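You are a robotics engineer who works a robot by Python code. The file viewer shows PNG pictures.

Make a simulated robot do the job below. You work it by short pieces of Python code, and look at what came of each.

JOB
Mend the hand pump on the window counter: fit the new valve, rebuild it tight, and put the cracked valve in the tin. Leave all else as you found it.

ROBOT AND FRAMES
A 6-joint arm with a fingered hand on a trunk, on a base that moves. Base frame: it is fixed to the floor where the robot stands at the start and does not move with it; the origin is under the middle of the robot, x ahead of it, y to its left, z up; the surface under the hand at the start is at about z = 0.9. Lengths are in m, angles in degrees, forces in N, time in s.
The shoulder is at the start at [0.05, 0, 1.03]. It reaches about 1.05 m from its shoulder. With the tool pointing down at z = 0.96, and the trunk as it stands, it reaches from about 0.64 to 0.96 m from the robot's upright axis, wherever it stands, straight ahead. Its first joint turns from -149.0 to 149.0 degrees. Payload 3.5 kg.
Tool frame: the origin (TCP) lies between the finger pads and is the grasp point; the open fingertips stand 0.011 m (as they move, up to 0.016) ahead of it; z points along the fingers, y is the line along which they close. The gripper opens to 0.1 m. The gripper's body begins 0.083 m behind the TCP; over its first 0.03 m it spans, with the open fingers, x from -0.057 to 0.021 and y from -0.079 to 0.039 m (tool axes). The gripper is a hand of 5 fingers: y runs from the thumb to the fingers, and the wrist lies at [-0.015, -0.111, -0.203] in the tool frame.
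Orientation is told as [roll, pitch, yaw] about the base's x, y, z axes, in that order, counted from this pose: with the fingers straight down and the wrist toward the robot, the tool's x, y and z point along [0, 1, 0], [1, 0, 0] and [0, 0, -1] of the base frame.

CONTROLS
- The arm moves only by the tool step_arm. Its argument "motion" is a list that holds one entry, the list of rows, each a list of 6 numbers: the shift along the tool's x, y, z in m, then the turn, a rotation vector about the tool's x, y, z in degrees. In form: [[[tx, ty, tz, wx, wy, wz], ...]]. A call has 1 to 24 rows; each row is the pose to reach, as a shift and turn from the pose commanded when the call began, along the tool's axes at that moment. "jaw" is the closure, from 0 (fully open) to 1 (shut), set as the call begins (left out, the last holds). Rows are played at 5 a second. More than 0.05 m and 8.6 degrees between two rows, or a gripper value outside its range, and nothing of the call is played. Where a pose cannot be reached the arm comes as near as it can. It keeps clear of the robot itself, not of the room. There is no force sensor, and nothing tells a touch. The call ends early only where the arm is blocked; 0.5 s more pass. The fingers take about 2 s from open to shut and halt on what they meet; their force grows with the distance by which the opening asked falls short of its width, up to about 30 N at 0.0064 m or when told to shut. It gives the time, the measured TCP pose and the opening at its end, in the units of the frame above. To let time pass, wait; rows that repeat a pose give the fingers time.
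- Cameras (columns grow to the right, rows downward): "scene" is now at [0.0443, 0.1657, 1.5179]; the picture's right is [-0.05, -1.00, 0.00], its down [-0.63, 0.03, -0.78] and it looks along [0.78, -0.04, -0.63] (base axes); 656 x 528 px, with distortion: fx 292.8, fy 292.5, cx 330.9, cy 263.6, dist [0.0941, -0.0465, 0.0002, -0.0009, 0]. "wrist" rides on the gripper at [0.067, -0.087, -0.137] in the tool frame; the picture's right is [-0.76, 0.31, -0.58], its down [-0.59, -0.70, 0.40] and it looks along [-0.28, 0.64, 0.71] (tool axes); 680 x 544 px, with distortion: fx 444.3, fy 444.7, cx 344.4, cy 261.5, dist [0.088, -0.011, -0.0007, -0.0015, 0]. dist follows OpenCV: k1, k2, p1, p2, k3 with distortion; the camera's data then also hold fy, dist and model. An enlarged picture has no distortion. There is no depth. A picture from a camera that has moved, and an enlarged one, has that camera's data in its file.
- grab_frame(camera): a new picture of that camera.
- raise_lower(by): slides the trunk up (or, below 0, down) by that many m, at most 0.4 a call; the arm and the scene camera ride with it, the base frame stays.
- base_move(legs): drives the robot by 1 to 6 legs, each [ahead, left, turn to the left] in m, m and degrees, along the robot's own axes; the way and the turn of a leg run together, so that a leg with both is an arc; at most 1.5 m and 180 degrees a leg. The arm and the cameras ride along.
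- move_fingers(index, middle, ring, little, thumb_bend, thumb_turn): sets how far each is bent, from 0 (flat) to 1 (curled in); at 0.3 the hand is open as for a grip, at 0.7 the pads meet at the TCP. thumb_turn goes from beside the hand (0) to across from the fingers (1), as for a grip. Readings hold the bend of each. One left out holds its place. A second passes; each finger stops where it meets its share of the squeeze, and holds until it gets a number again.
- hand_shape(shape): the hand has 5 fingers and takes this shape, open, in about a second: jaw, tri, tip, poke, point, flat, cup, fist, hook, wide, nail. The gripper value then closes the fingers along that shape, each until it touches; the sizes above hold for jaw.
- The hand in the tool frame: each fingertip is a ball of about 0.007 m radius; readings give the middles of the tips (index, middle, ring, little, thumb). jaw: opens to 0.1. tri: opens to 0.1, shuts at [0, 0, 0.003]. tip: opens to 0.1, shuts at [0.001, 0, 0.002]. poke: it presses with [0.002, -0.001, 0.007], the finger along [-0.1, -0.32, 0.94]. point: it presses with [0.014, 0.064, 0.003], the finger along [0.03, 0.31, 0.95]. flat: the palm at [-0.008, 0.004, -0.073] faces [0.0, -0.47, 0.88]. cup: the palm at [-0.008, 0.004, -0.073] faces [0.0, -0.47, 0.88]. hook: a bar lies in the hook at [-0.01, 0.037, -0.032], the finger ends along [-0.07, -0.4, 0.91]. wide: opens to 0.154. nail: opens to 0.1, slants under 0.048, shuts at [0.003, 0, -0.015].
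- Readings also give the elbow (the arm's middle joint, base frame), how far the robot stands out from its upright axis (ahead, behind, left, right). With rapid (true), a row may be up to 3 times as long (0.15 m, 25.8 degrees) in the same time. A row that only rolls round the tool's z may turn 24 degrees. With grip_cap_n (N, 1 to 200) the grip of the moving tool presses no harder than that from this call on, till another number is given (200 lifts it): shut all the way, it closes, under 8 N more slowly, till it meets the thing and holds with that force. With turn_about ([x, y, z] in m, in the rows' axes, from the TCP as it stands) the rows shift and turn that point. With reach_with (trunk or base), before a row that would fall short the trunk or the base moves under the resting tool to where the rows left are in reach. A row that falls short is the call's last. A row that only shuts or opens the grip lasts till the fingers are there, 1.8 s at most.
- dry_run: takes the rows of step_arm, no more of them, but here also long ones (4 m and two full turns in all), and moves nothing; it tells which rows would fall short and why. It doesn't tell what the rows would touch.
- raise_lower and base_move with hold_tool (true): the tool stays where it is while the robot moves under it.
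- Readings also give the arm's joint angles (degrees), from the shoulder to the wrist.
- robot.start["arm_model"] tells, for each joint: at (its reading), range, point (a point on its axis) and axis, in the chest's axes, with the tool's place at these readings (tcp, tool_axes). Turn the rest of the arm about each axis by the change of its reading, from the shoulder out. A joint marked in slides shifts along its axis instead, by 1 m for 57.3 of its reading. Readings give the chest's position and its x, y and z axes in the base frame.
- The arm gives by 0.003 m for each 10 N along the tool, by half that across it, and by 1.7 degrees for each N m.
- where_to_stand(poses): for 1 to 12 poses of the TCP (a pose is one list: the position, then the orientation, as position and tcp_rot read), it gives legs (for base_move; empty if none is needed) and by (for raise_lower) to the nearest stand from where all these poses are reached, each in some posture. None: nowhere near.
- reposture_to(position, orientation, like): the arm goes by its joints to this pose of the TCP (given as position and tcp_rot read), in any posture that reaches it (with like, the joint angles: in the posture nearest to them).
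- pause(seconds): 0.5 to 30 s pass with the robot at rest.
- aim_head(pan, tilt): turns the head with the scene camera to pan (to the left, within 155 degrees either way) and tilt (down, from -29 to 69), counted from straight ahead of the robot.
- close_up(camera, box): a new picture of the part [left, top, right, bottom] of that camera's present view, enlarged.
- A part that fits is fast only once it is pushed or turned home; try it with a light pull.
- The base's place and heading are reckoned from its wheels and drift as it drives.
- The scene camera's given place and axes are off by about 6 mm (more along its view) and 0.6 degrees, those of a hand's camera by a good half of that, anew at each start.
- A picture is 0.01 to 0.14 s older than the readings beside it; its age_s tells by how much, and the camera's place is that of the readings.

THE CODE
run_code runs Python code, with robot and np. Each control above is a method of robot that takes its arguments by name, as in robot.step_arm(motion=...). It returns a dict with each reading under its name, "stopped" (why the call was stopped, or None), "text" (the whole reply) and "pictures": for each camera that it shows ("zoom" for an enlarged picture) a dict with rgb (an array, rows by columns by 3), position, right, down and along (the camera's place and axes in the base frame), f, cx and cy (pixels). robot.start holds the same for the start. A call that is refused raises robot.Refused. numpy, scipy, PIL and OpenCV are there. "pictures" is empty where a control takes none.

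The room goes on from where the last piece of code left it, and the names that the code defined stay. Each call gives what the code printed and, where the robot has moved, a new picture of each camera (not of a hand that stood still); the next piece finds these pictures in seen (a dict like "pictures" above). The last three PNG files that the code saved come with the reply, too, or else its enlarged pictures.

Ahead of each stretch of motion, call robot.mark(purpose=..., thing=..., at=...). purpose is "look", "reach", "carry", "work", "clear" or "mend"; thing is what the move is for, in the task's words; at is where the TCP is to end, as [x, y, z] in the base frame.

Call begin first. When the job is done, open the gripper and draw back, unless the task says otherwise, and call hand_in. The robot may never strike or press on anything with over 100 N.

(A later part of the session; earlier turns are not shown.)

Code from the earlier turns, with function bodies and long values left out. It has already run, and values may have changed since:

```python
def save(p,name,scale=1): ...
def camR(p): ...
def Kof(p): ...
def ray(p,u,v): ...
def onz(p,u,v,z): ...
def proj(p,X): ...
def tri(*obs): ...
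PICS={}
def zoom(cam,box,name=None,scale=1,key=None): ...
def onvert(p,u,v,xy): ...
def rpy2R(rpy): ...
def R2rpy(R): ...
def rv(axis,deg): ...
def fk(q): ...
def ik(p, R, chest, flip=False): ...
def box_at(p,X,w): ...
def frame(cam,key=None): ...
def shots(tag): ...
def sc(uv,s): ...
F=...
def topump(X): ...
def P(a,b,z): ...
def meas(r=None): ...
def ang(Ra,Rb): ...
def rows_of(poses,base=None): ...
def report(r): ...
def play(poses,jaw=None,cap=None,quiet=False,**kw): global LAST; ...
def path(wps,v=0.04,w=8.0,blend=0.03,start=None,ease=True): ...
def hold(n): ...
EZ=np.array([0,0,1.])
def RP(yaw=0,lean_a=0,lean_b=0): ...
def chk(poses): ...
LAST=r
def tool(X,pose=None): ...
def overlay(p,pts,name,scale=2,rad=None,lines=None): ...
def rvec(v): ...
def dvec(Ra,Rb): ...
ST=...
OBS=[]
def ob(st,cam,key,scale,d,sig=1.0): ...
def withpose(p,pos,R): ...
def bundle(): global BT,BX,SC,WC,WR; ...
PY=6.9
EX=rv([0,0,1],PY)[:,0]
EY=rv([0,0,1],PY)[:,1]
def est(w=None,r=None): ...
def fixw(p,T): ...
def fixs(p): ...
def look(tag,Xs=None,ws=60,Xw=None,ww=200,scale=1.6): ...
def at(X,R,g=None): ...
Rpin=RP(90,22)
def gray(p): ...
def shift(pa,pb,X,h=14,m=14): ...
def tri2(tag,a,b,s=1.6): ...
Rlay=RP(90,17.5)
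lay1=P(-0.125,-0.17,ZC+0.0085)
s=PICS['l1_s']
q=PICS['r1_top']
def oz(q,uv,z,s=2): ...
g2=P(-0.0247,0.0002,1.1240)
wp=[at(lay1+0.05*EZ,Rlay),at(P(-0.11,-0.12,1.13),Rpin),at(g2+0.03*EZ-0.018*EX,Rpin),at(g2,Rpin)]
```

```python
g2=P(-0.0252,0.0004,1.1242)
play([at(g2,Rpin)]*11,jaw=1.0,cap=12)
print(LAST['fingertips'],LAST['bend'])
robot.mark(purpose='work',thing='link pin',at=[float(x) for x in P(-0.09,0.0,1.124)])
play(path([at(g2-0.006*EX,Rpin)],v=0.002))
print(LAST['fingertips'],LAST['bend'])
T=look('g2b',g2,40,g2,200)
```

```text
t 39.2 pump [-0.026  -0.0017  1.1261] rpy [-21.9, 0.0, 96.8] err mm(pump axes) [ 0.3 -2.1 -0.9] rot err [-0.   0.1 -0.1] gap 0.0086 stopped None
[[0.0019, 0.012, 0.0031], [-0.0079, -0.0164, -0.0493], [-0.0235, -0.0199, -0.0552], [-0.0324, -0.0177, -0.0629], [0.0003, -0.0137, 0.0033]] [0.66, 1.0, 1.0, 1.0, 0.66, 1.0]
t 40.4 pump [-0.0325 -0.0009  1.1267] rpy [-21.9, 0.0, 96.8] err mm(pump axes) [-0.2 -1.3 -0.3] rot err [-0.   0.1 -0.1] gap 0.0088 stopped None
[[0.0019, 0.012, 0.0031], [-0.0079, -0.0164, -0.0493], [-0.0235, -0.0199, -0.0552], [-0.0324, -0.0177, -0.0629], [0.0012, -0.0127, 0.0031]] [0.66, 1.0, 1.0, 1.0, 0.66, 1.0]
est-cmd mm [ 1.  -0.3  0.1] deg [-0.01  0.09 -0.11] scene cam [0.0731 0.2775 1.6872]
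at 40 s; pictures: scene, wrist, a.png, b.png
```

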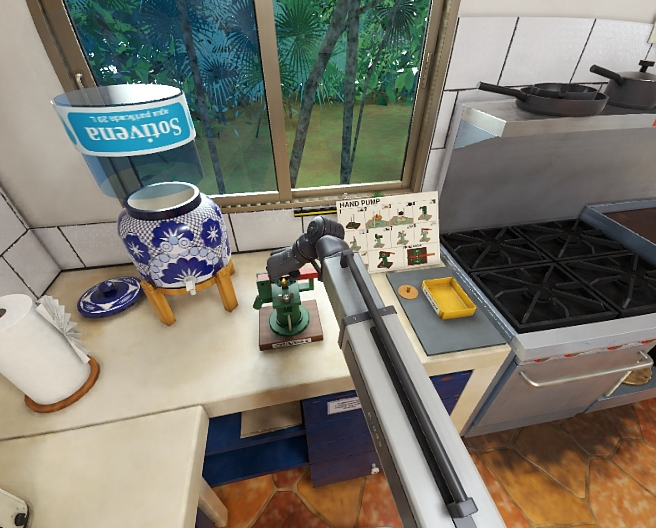

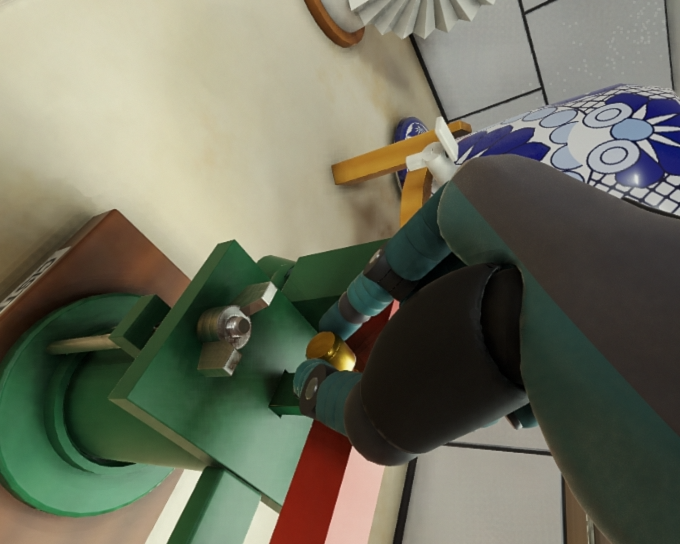

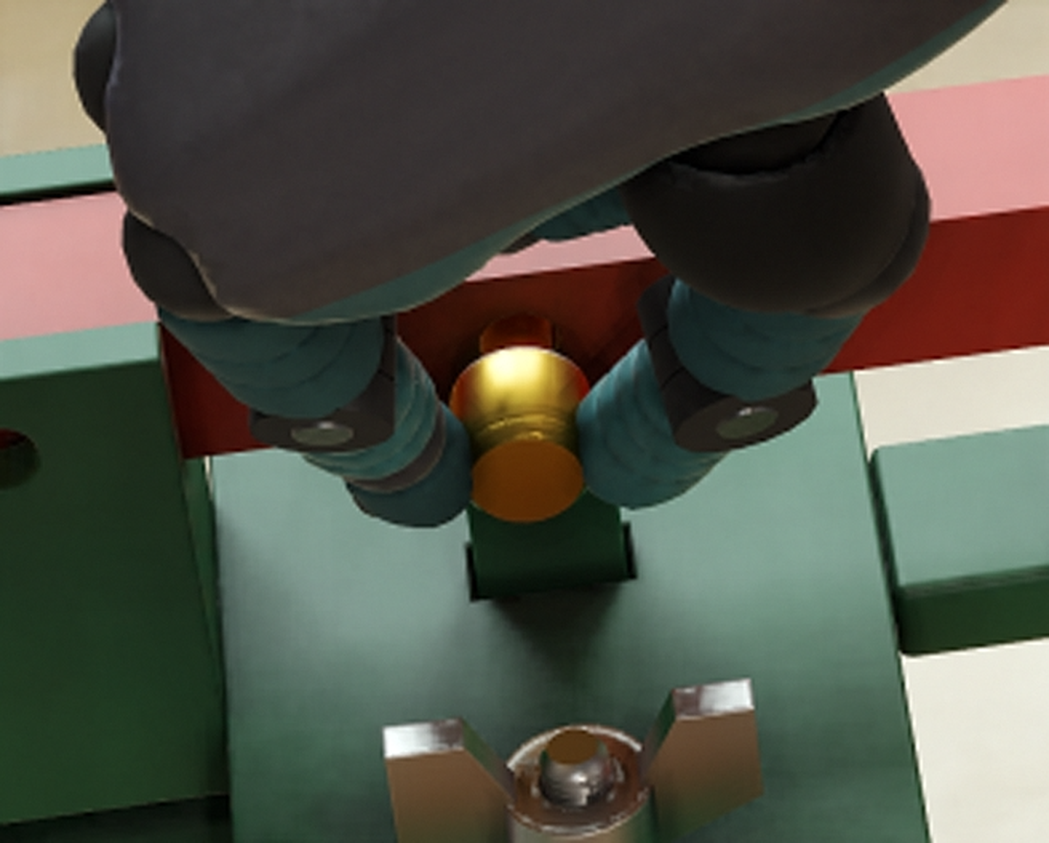

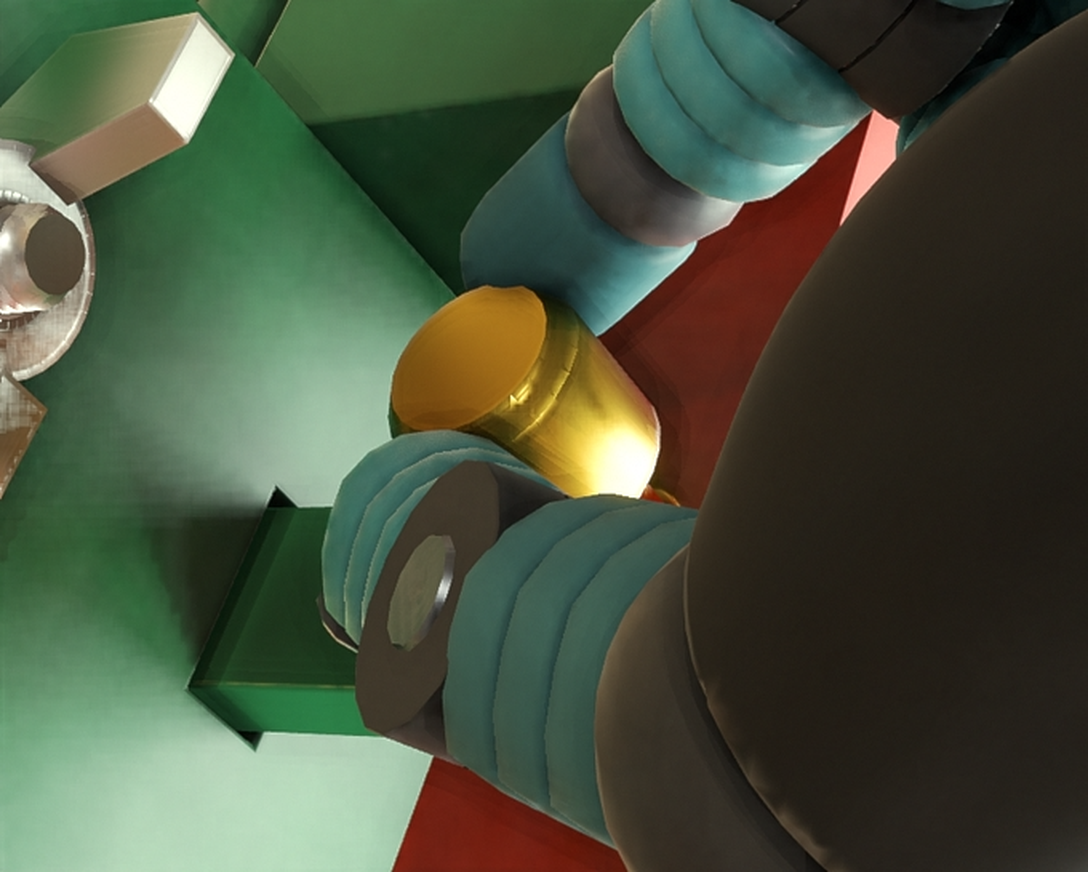

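```python
lay2=P(-0.125,-0.245,0.9098)
play(path([at(P(-0.08,0.0004,1.1242),Rpin)],v=0.009,ease=False),quiet=True)
robot.mark(purpose='carry',thing='link pin',at=[float(x) for x in lay2])
wp=[at(P(-0.125,0.0,1.1245),Rpin),at(P(-0.125,-0.19,1.06),Rlay),at(lay2+0.03*EZ,Rlay),at(lay2,Rlay)]
play(path(wp,v=0.035,blend=[0.02,0.05,0.01]))
print(LAST['fingertips'],LAST['bend'])
robot.mark(purpose='clear',thing='link pin',at=[float(x) for x in lay2+0.04*EZ])
play(hold(2),jaw=0.72)
T=look('l2b',lay2+0.02*EX,50,lay2,260)
s=PICS['l2b_s']
PICS['r2_top']=fixs(zoom('scene',box_at(s,P(-0.0,-0.04,1.115),100),'c.png',2))
```

```text
t 45.7 pump [-0.1284 -0.2469  0.914 ] rpy [-17.4, 0.3, 97.0] err mm(pump axes) [-2.5 -1.9  1.3] rot err [-0.3  0.1  0.1] gap 0.0086 stopped None
[[0.0019, 0.012, 0.0031], [-0.0079, -0.0164, -0.0493], [-0.0235, -0.0199, -0.0552], [-0.0324, -0.0177, -0.0629], [0.002, -0.013, 0.0036]] [0.66, 1.0, 1.0, 1.0, 0.66, 1.0]
t 47.6 pump [-0.1283 -0.2468  0.9141] rpy [-17.4, 0.3, 97.0] err mm(pump axes) [-2.4 -1.8  1.4] rot err [-0.3  0.1  0.1] gap 0.0263 stopped None
est-cmd mm [-1.1 -1.   1.4] deg [-0.29  0.02  0.13] scene cam [0.0729 0.2766 1.6873]
at 48 s; pictures: scene, wrist, a.png, b.png, c.png
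```

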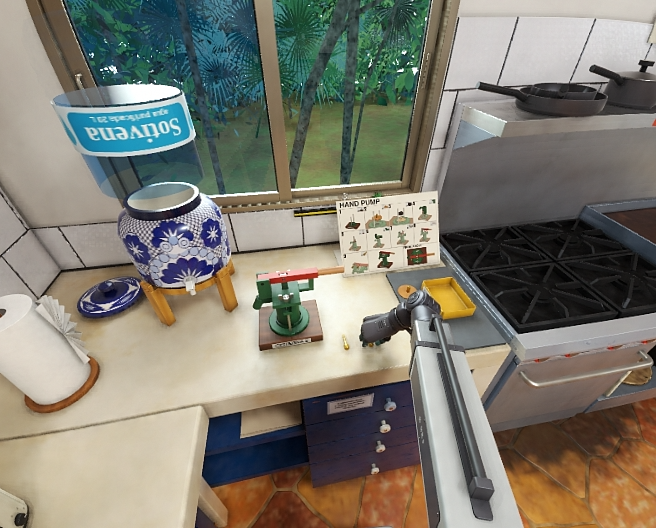

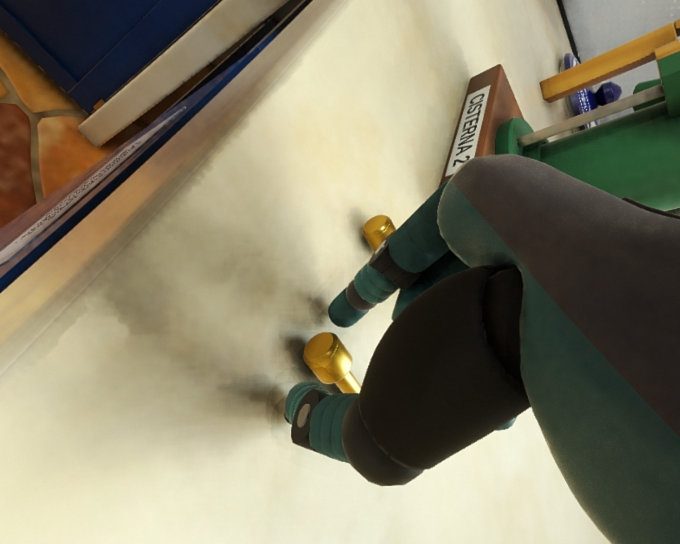

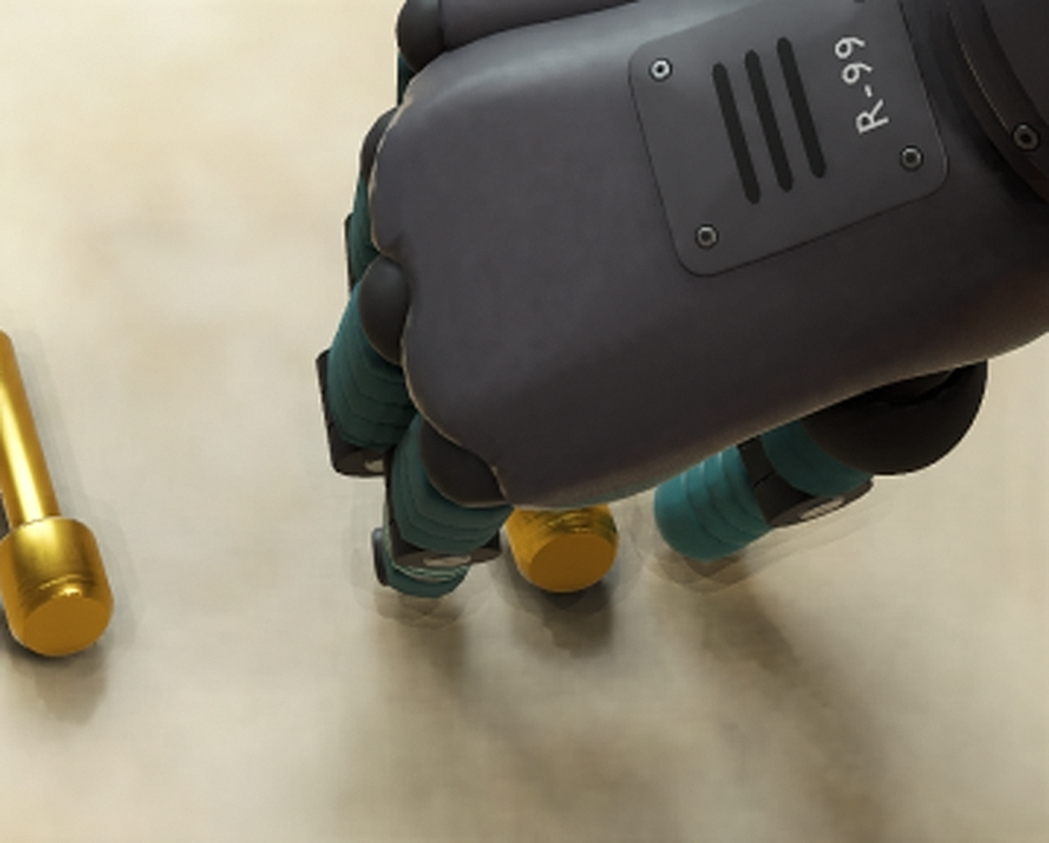

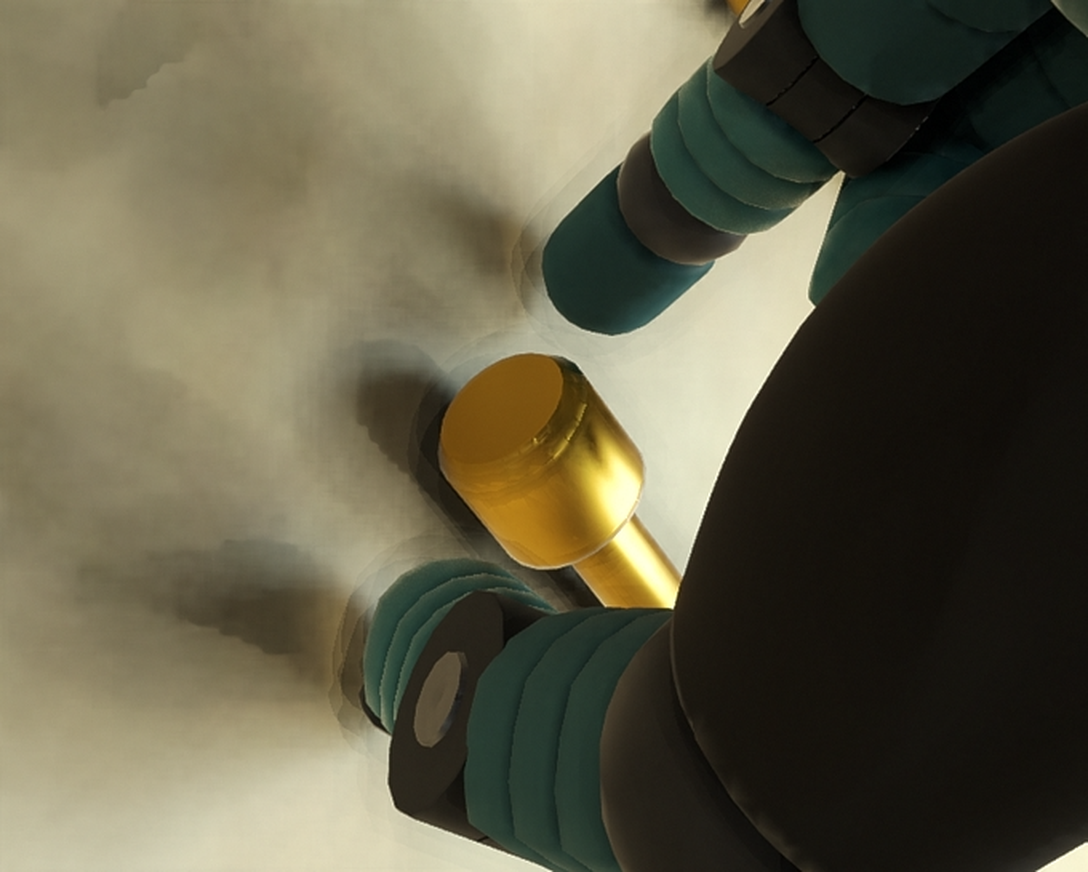

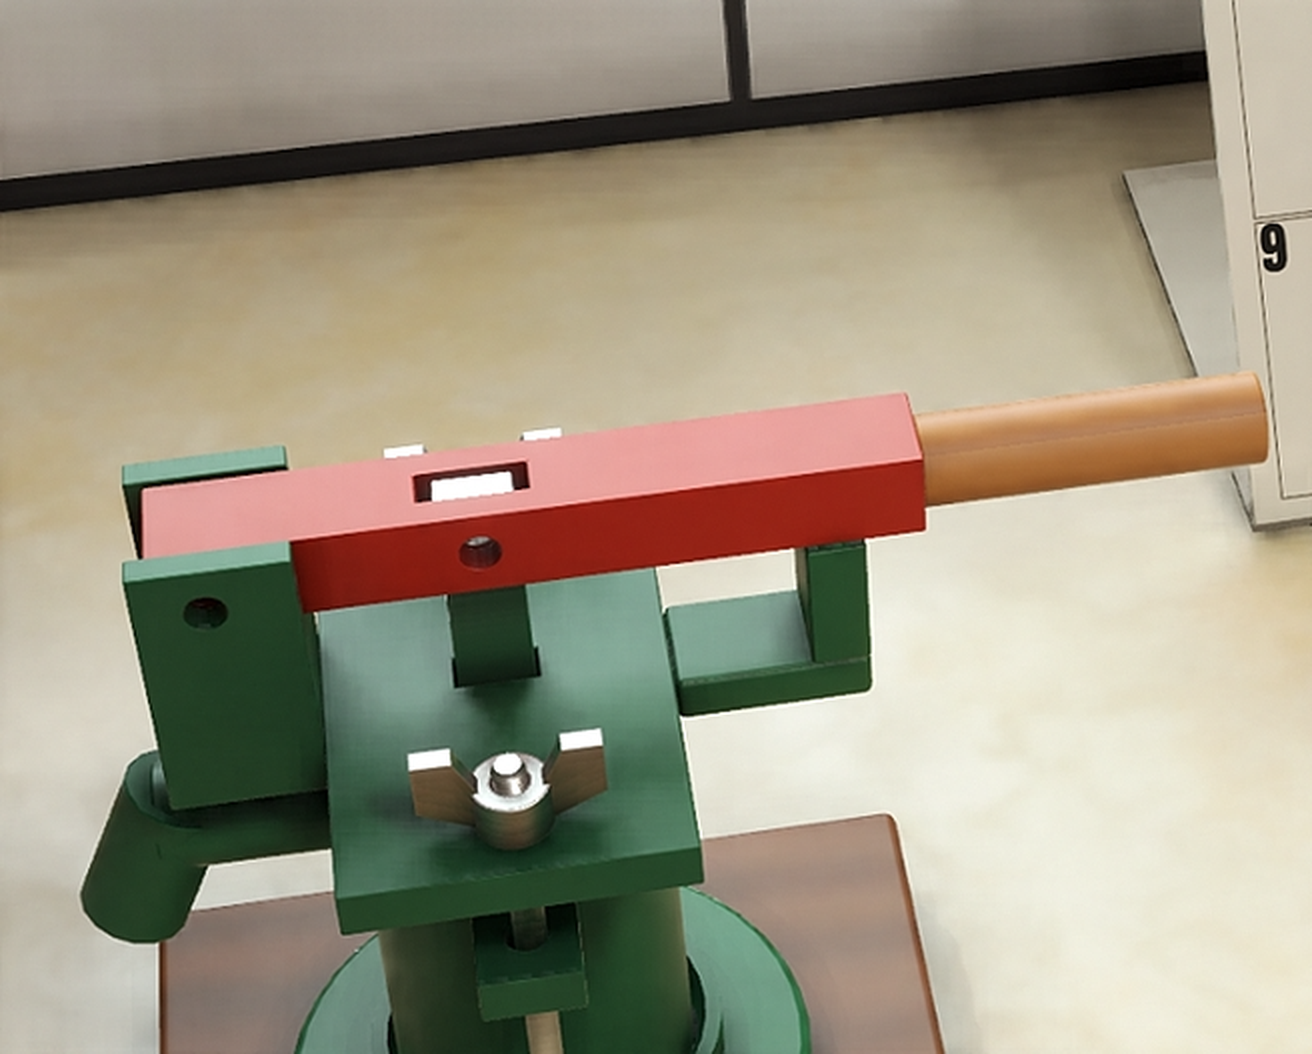

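```python
q=PICS['r2_top']
for n,uv,z in [('end',(1263,418),1.125),('hole2',(480,552),1.124),('hole1',(205,612),1.124),('levTFR',(922,459),1.136),('levTBR',(906,393),1.136),('levTBL',(143,490),1.136),('slotBL',(413,475),1.136),('slotBR',(527,461),1.136),('slotFL',(415,503),1.136),('slotFR',(529,489),1.136)]: print(n,oz(q,uv,z))
play(path([at(lay2+0.05*EZ,Rlay)],v=0.03),quiet=True)
Rlev=RP(0.7,0)
gl=P(-0.0012,-0.040,1.131)
robot.mark(purpose='reach',thing='lever',at=[float(x) for x in gl])
LAST=robot.hand_shape(shape='tri');print(LAST['fingertips'],LAST['bend'])
wp=[(P(-0.09,-0.23,1.15),RP(45,8)),(gl+0.065*EZ,Rlev),(gl+0.03*EZ,Rlev)]
chk(wp)
play(path(wp,v=0.04,blend=[0.06,0.02]),jaw=0.52)
print(LAST['fingertips'],LAST['bend'])
T=look('gl',gl+0.03*EY,80,gl+0.03*EY-0.01*EZ,420)
```

```text
end [ 0.001  -0.1807  1.125 ]
hole2 [-0.0114  0.0002  1.124 ]
hole1 [-0.0202  0.0604  1.124 ]
levTFR [-0.0119 -0.0995  1.136 ]
levTBR [ 0.0118 -0.0993  1.136 ]
levTBL [0.0093 0.0721 1.136 ]
slotBL [0.0034 0.0129 1.136 ]
slotBR [ 0.0036 -0.0124  1.136 ]
slotFL [-0.0062  0.0129  1.136 ]
slotFR [-0.0061 -0.0122  1.136 ]
[[0.0088, 0.0555, -0.0004], [-0.0081, 0.0528, 0.0037], [-0.0241, -0.0158, -0.04], [-0.0327, -0.0161, -0.0495], [0.0003, -0.057, 0.0031]] [0.3, 0.33, 0.93, 0.96, 0.3, 0.98]
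[-0.09 -0.23  1.15] [  8. 106.   0.   3.  34. -79. -60.] True
[-0.0012 -0.04    1.196 ] [-20. 109.   0.   8.  -8. -73.  12.] True
[-0.0012 -0.04    1.161 ] [-20. 106.   0.   7.  -8. -70.  13.] True
t 53.2 pump [-0.0006 -0.0409  1.1609] rpy [-0.2, -0.1, 7.4] err mm(pump axes) [ 0.6 -0.9 -0.1] rot err [-0.2 -0.1 -0.2] gap 0.0476 stopped None
[[0.0089, 0.0305, 0.0042], [-0.009, 0.0308, 0.0036], [-0.0239, -0.0153, -0.0417], [-0.0327, -0.0161, -0.0495], [0.0, -0.0322, 0.0033]] [0.51, 0.51, 0.94, 0.96, 0.52, 1.0]
est-cmd mm [ 0.4 -2.2 -0.1] deg [-0.15 -0.11 -0.1 ] scene cam [0.0731 0.2776 1.6872]
at 53 s; pictures: scene, wrist, a.png, b.png
```

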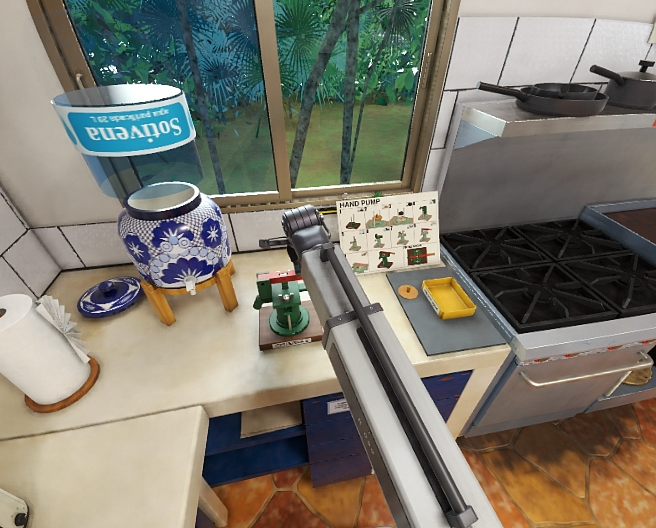

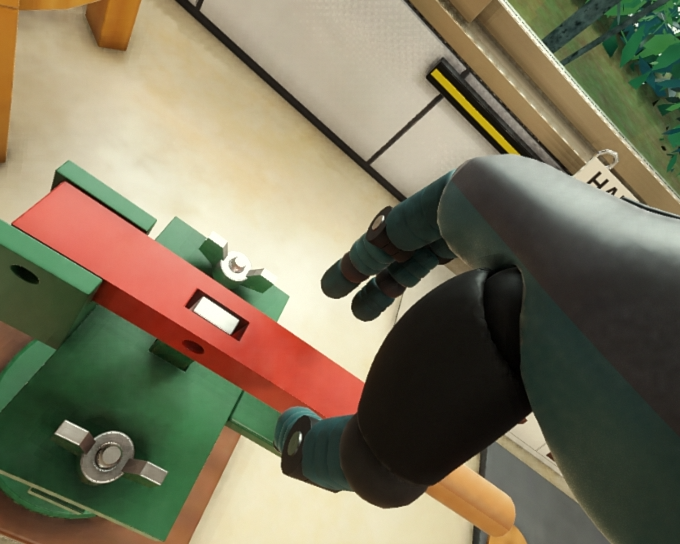

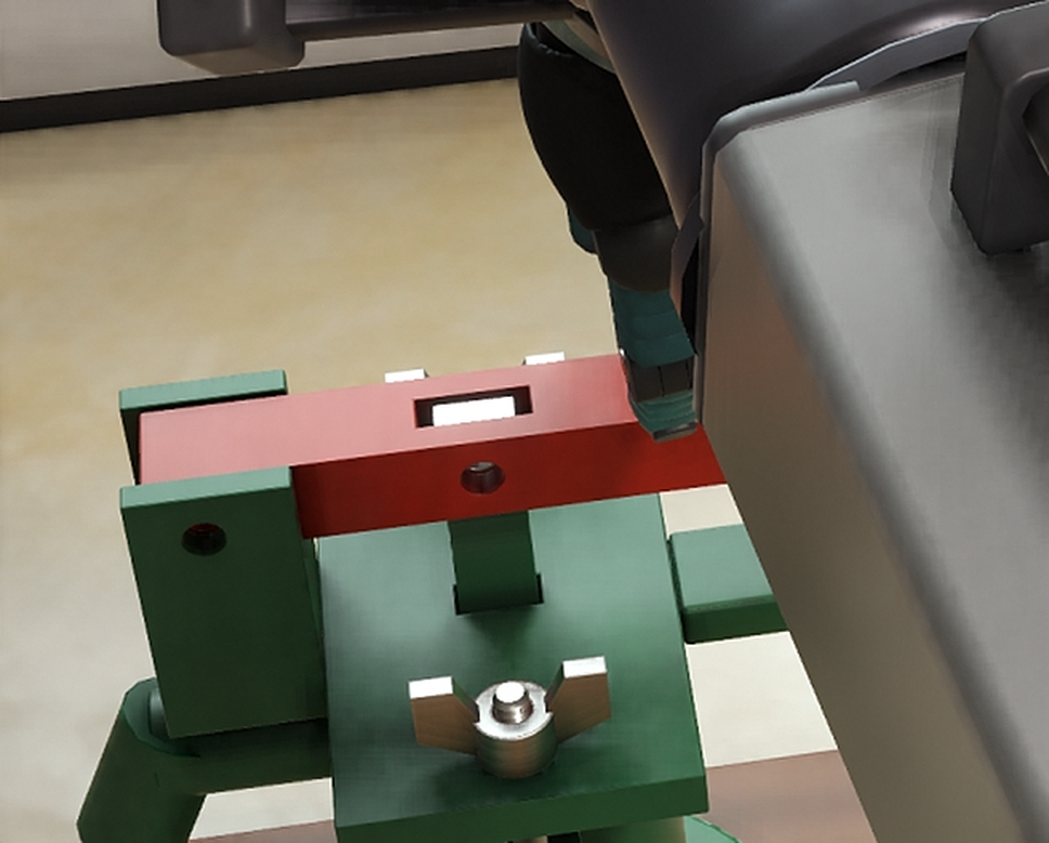

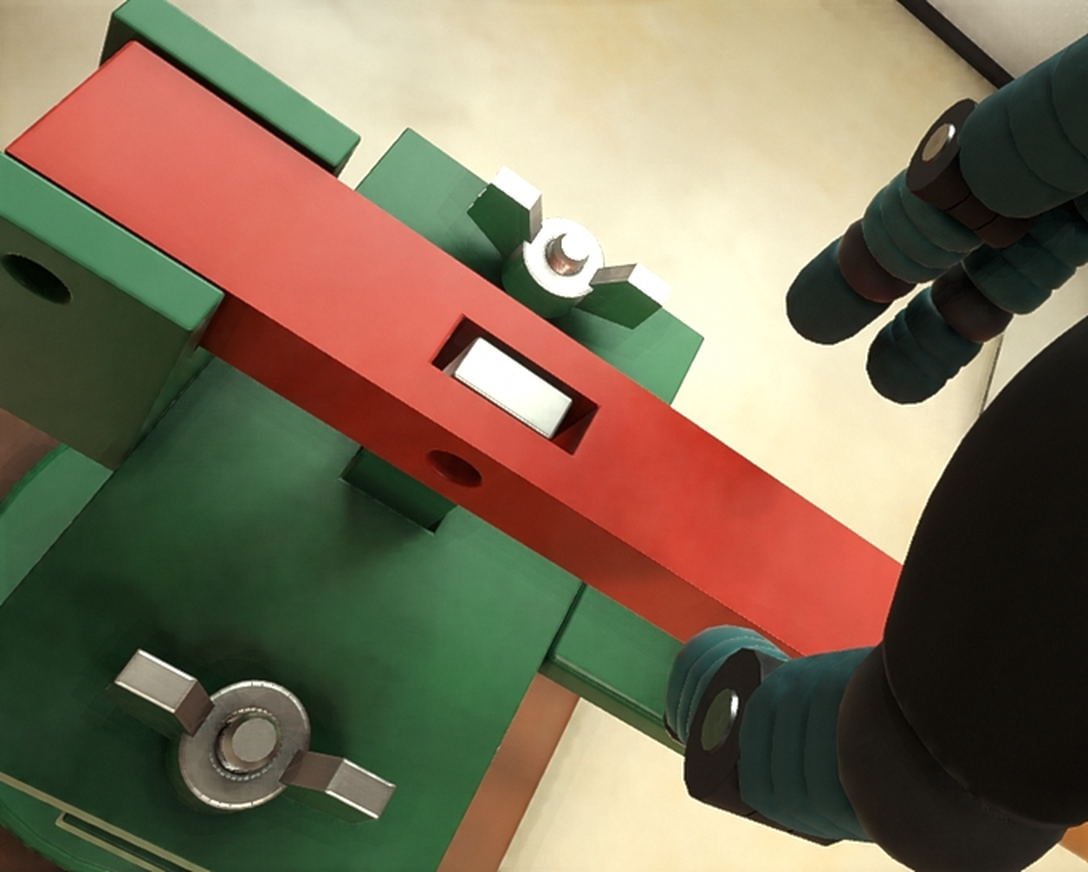

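```python
def station(tag): ST[tag]=dict(tcp=PICS[tag+'_w']['meas'],w=PICS[tag+'_w']['raw'],head='hi')
def ob2(tag,suf,d,sig=1.0,scale=1.6):
    if tag not in ST: station(tag)
    for n,uv in d.items(): OBS.append((tag,suf[0],PICS[tag+'_'+suf]['raw'],n,np.array(sc(uv,scale)),sig))
ob2('gl','sz',dict(rod_b=(509,692),wLf_b=(409,697),wRf_b=(607,673),sBL_b=(414,400),sBR_b=(528,386),sFL_b=(416,428),sFR_b=(531,414),h2_b=(482,477),h1_b=(204,538),cNR_b=(292,483),cFR_b=(285,370),lTBL_b=(140,413),csFL_b=(455,614),csFR_b=(543,603)),0.9)
ob2('gl','wz',dict(rod_b=(255,739),wLf_b=(114,681),wRf_b=(378,819),sBL_b=(465,315),sBR_b=(599,407),sFL_b=(431,362),sFR_b=(572,455),h2_b=(454,468),h1_b=(37,279),cNR_b=(190,333),cFR_b=(360,137),lTBL_b=(134,41),csFL_b=(340,477),csFR_b=(434,533)),1.3)
ob2('g2','sz',dict(rod_b=(575,760),wLf_b=(387,770),csFL_b=(472,613),csFR_b=(638,592)),1.5)
ob2('g2','wz',dict(rod_b=(28,260),wLf_b=(177,18),csFL_b=(266,510),csFR_b=(172,715)),2.5)
ob2('l1b','sz',dict(pinA=(545,561)),2);ob2('l1b','wz',dict(pinA=(507,419)),2)
ob2('l2b','sz',dict(pinB=(565,563),pinA=(62,626)),2);ob2('l2b','wz',dict(pinB=(501,408)),2)
t=PICS['gl_w']['tips'];ob2('gl','wz',{tuple(t[0]):(826,305),tuple(t[1]):(905,366)},3)
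t=PICS['g2_w']['tips'];ob2('g2','wz',{tuple(t[0]):(618,262)},6);ob2('g2','sz',{tuple(t[0]):(341,440),tuple(t[4]):(703,397)},4)
bundle()
for k,v in BX.items():
    if k.endswith('_b') or k in('pinA','pinB','valve','matc','blockBR'): print(k,topump(v))
for k in ('gl','g2','l1b','l2b'): print(k,(rv([0,0,1],-PY)@(BT[k][0]-PICS[k+'_w']['cmd'][0])*1000).round(1),dvec(BT[k][1],PICS[k+'_w']['cmd'][1]).round(2))
```

```text
wrist [-2.4824  0.9276 -1.7598 -0.2846  0.1058 -0.0817] [0.7691 0.9222 0.7884 0.2004 0.1722 0.1966] 
scene [ 3.9863  4.5475  2.8374  0.1031  0.0219 -0.585 ] [2.6627 3.0984 2.5326 0.1429 0.2025 0.1948]
blockBR [ 0.0785 -0.0992  0.9298]
cFR_b [0.0179 0.0397 1.136 ]
cNR_b [-0.0224  0.0387  1.1378]
csFL_b [-0.0062  0.0092  1.0783]
csFR_b [-0.0058 -0.0107  1.0781]
h1_b [-0.0221  0.0588  1.1249]
h2_b [-0.0129 -0.001   1.1246]
lTBL_b [0.0097 0.0709 1.1352]
matc [ 0.1886 -0.4035  0.9107]
pinA [-0.1274 -0.1684  0.9088]
pinB [-0.1302 -0.2449  0.9087]
rod_b [-0.0519 -0.0019  1.0965]
sBL_b [0.0038 0.0118 1.1349]
sBR_b [ 0.0036 -0.0132  1.1352]
sFL_b [-0.0056  0.0118  1.1347]
sFR_b [-0.0056 -0.0133  1.1348]
valve [ 0.0723 -0.4476  0.9409]
wLf_b [-0.0545  0.0191  1.1011]
wRf_b [-0.0542 -0.0231  1.1007]
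gl [ 0.6 -1.7 -0.1] [-0.09 -0.13 -0.06]
g2 [ 2.7 -0.7 -1.5] [-0.02  0.17 -0.06]
l1b [ 1.2  0.  -0.5] [-0.15  0.1   0.07]
l2b [-0.8 -1.1  1.4] [-0.31  0.01  0.13]
at 53 s; pictures: none, as the robot has not moved
```

```python
gl=P(-0.0006,-0.040,1.131)
play(path([(gl,Rlev)],v=0.015),quiet=True)
play(hold(11),jaw=1.0,cap=20)
print(LAST['fingertips'],LAST['bend'])
T=look('glc',gl+0.03*EY,80,gl+0.03*EY-0.0*EZ,420)
```

```text
t 57.5 pump [-0.     -0.0417  1.1304] rpy [-0.2, -0.1, 7.3] err mm(pump axes) [ 0.6 -1.7 -0.6] rot err [-0.2 -0.1 -0.3] gap 0.0151 stopped None
[[0.0085, 0.0139, 0.0041], [-0.0091, 0.0151, 0.0033], [-0.0231, -0.0189, -0.0549], [-0.0323, -0.0169, -0.0631], [0.0006, -0.0175, 0.0041]] [0.63, 0.64, 1.0, 1.0, 0.62, 1.0]
est-cmd mm [ 0.6 -2.  -0.1] deg [-0.17 -0.11 -0.21] scene cam [0.0734 0.2777 1.6872]
at 58 s; pictures: scene, wrist, a.png, b.png
```

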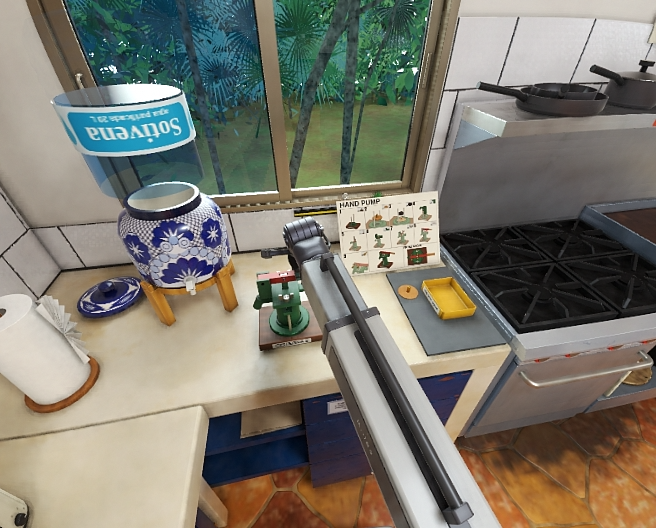

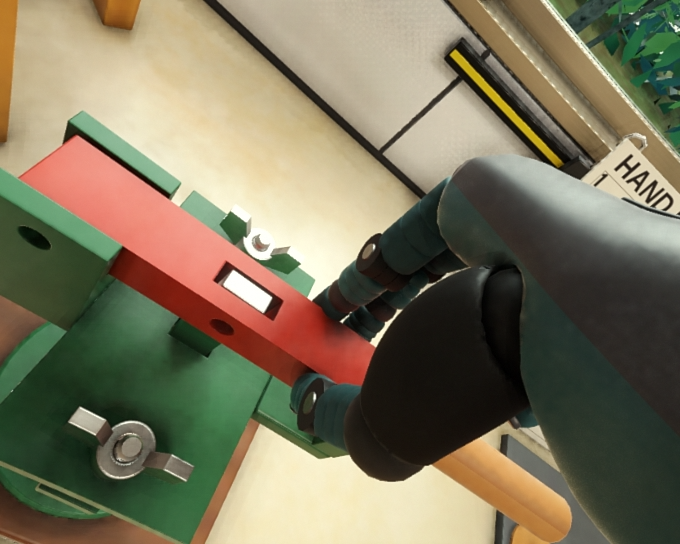

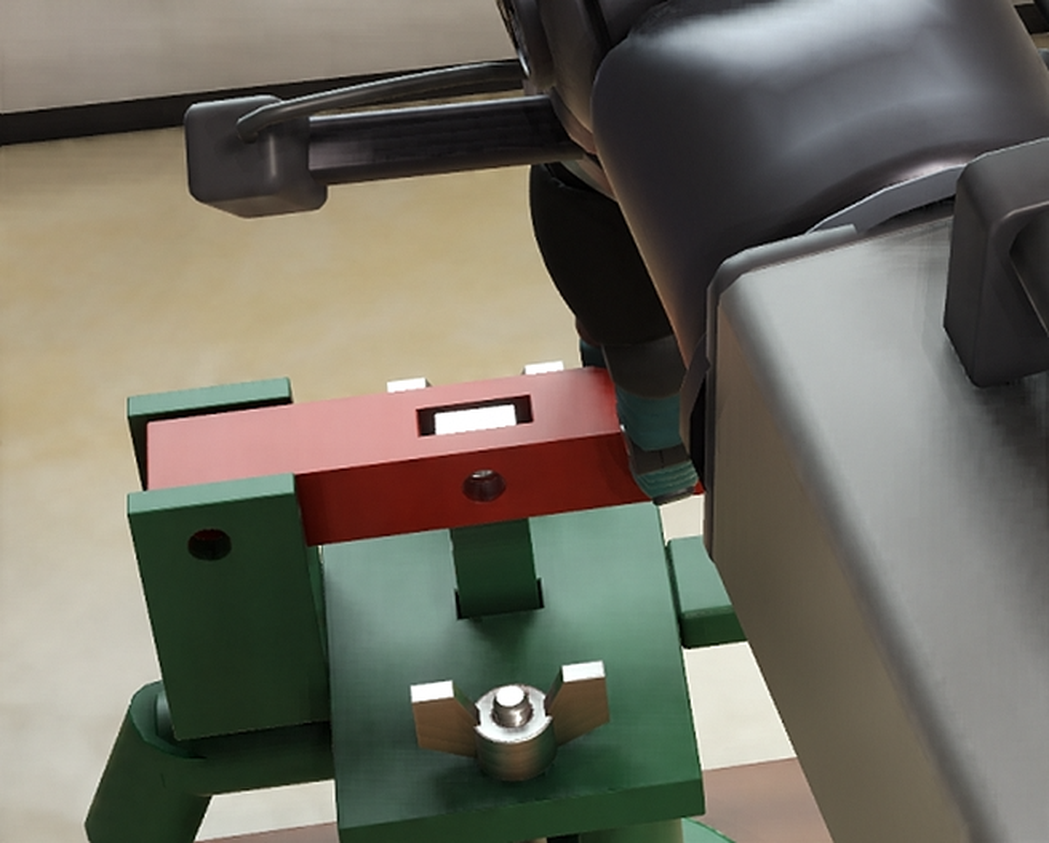

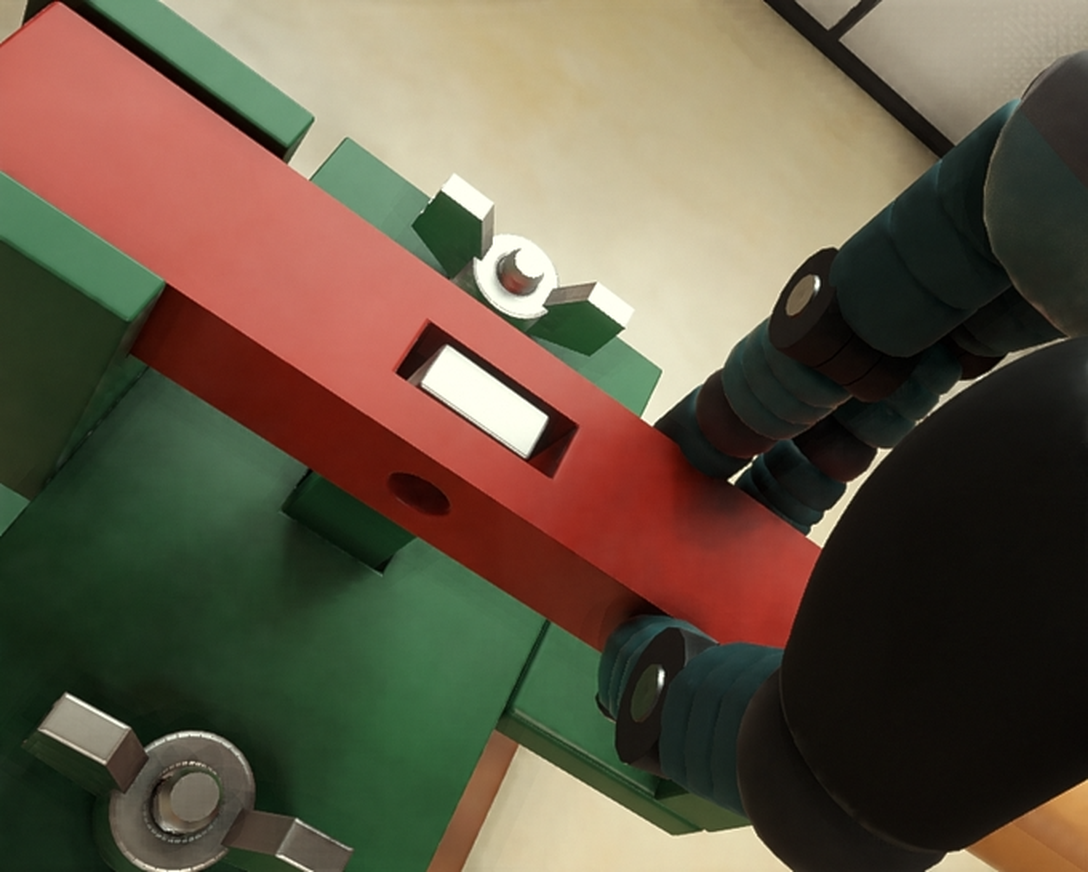

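```python
layL=P(0.13,-0.24,0.901+0.017)
robot.mark(purpose='carry',thing='lever',at=[float(x) for x in layL])
play(path([(gl+0.04*EZ,Rlev)],v=0.009))
print(LAST['fingertips'],LAST['bend'])
T=look('glu',gl+0.04*EY+0.01*EZ,80,gl+0.05*EY+0.02*EZ,460)
```

```text
t 59.0 pump [-0.0009 -0.042   1.1686] rpy [-0.1, 0.0, 7.4] err mm(pump axes) [-0.3 -2.  -2.4] rot err [-0.1 -0.  -0.2] gap 0.0135 stopped None
[[0.0097, 0.0145, 0.0039], [-0.0091, 0.0151, 0.0033], [-0.0231, -0.0189, -0.0549], [-0.0323, -0.0169, -0.0631], [0.0003, -0.0192, 0.0031]] [0.64, 0.64, 1.0, 1.0, 0.62, 1.0]
est-cmd mm [ 0.3 -2.1 -1.5] deg [-0.07 -0.03 -0.12] scene cam [0.0737 0.2778 1.6871]
at 59 s; pictures: scene, wrist, a.png, b.png
```

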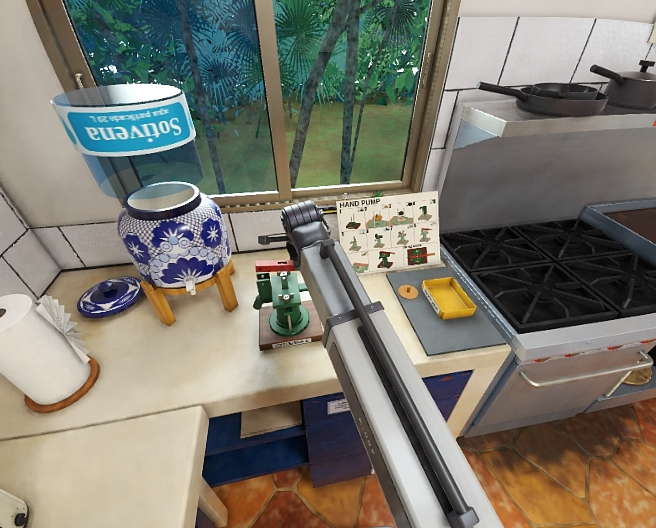

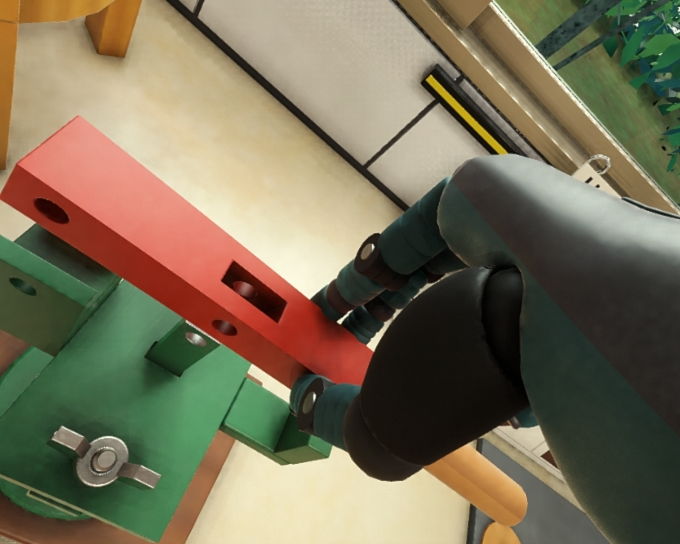

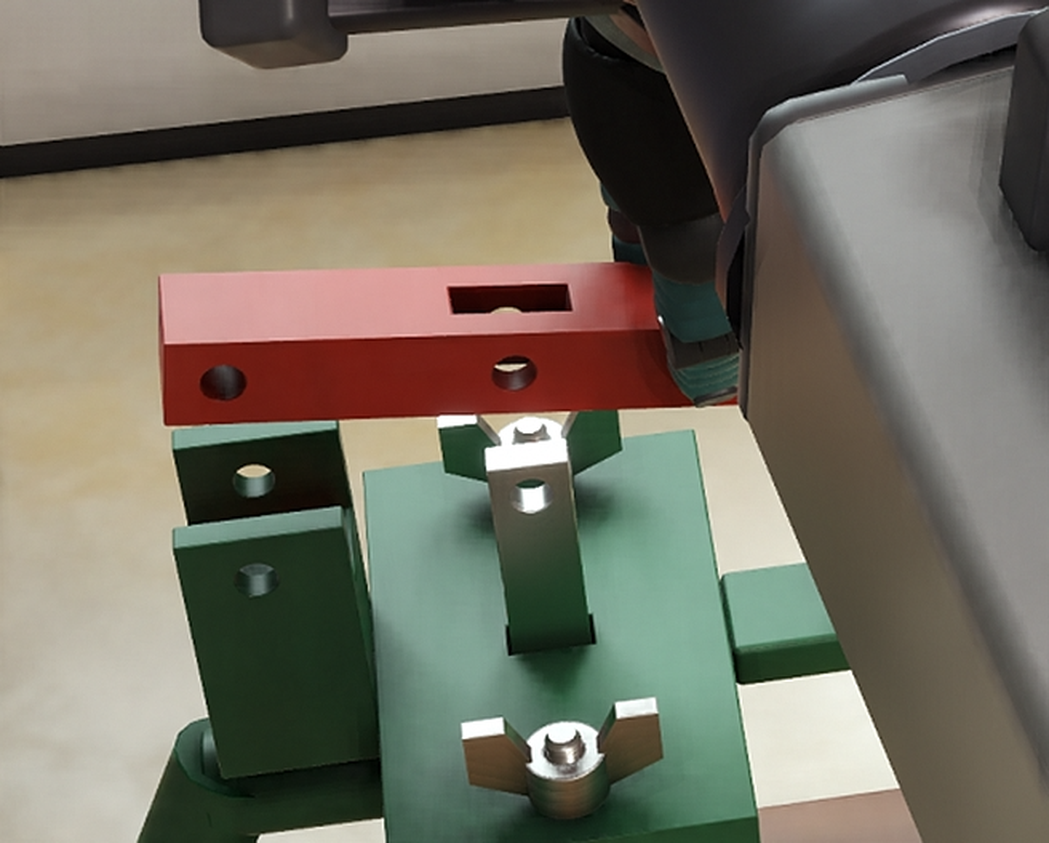

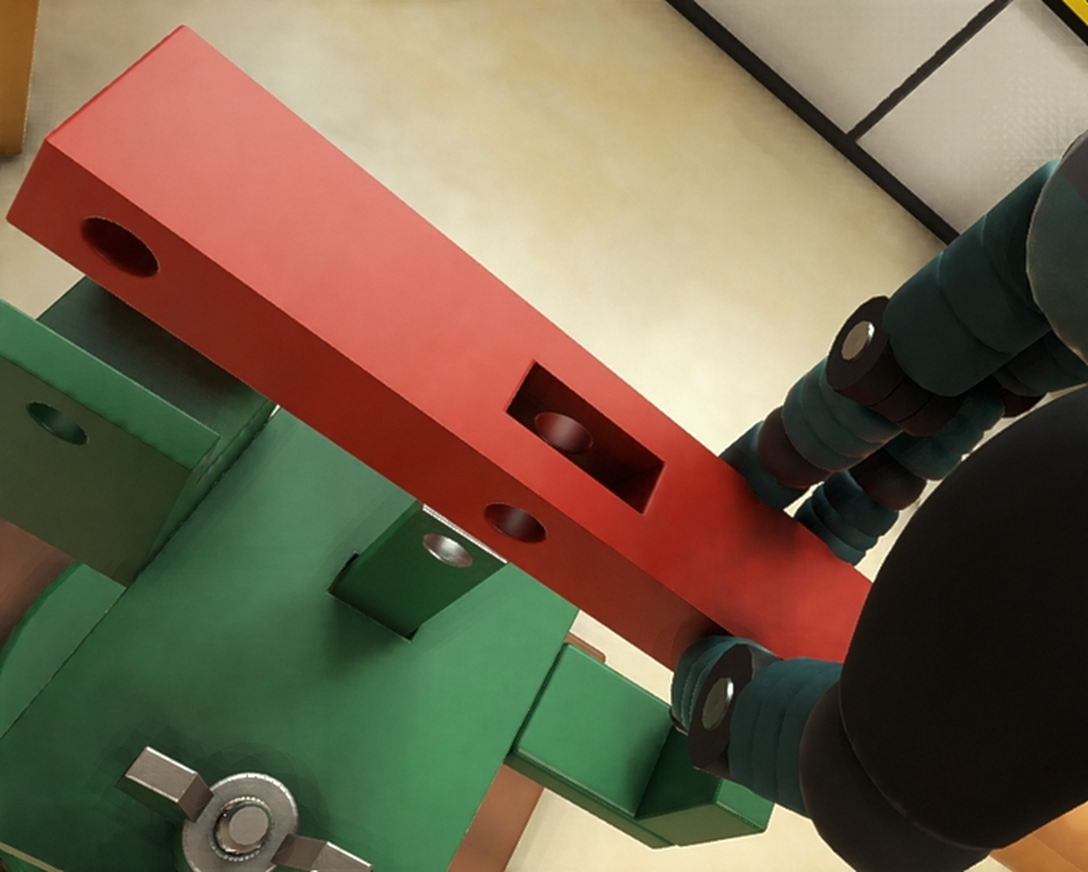

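```python
for n,a,b in [('TBL',(160,274),(184,25)),('TFL',(163,344),(47,141)),('BFL',(166,425),(6,218)),('slotBR',(569,283),(665,463)),('slotBL',(448,286),(535,360)),('h1',(223,382),(120,246)),('h2',(514,372),(515,523)),('rodhole',(531,496),(448,550)),('chkhole',(256,580),(57,423))]: print(n,tri2('glu',a,b))
T=look('glu2',gl+0.04*EY+0.01*EZ,80,gl+0.05*EY+0.02*EZ,460)
print(np.abs(PICS['glu2_wz']['rgb'].astype(float)-PICS['glu_wz']['rgb']).mean())
```

```text
TBL (array([0.0041, 0.0689, 1.189 ]), array([ 0.1109,  0.0055, -0.0196]), [0.0007, 0.0007])
TFL (array([-0.0193,  0.0677,  1.1887]), array([ 0.11  , -0.0179, -0.0193]), [0.0009, 0.0009])
BFL (array([-0.0196,  0.0708,  1.1677]), array([ 0.1131, -0.0181,  0.0016]), [0.0005, 0.0005])
slotBR (array([ 0.0006, -0.0146,  1.1776]), array([ 0.0275,  0.0013, -0.0081]), [0.0001, 0.0001])
slotBL (array([-0.0013,  0.0104,  1.1821]), array([ 0.0525, -0.0005, -0.0127]), [0.0002, 0.0002])
h1 (array([-0.0191,  0.0577,  1.1771]), array([ 0.1   , -0.0178, -0.0077]), [0.0005, 0.0005])
h2 (array([-0.0167, -0.0013,  1.1692]), array([ 0.041 , -0.016 ,  0.0002]), [0.0002, 0.0002])
rodhole (array([-0.0059, -0.0013,  1.1249]), array([ 0.041 , -0.0052,  0.0445]), [0.0004, 0.0004])
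chkhole (array([-0.022 ,  0.0585,  1.1241]), array([ 0.1009, -0.0207,  0.0453]), [0.0006, 0.0006])
est-cmd mm [ 0.3 -2.1 -1.5] deg [-0.07 -0.03 -0.12] scene cam [0.0737 0.2778 1.6871]
6.72524105054866
at 59 s; pictures: a.png, b.png
```

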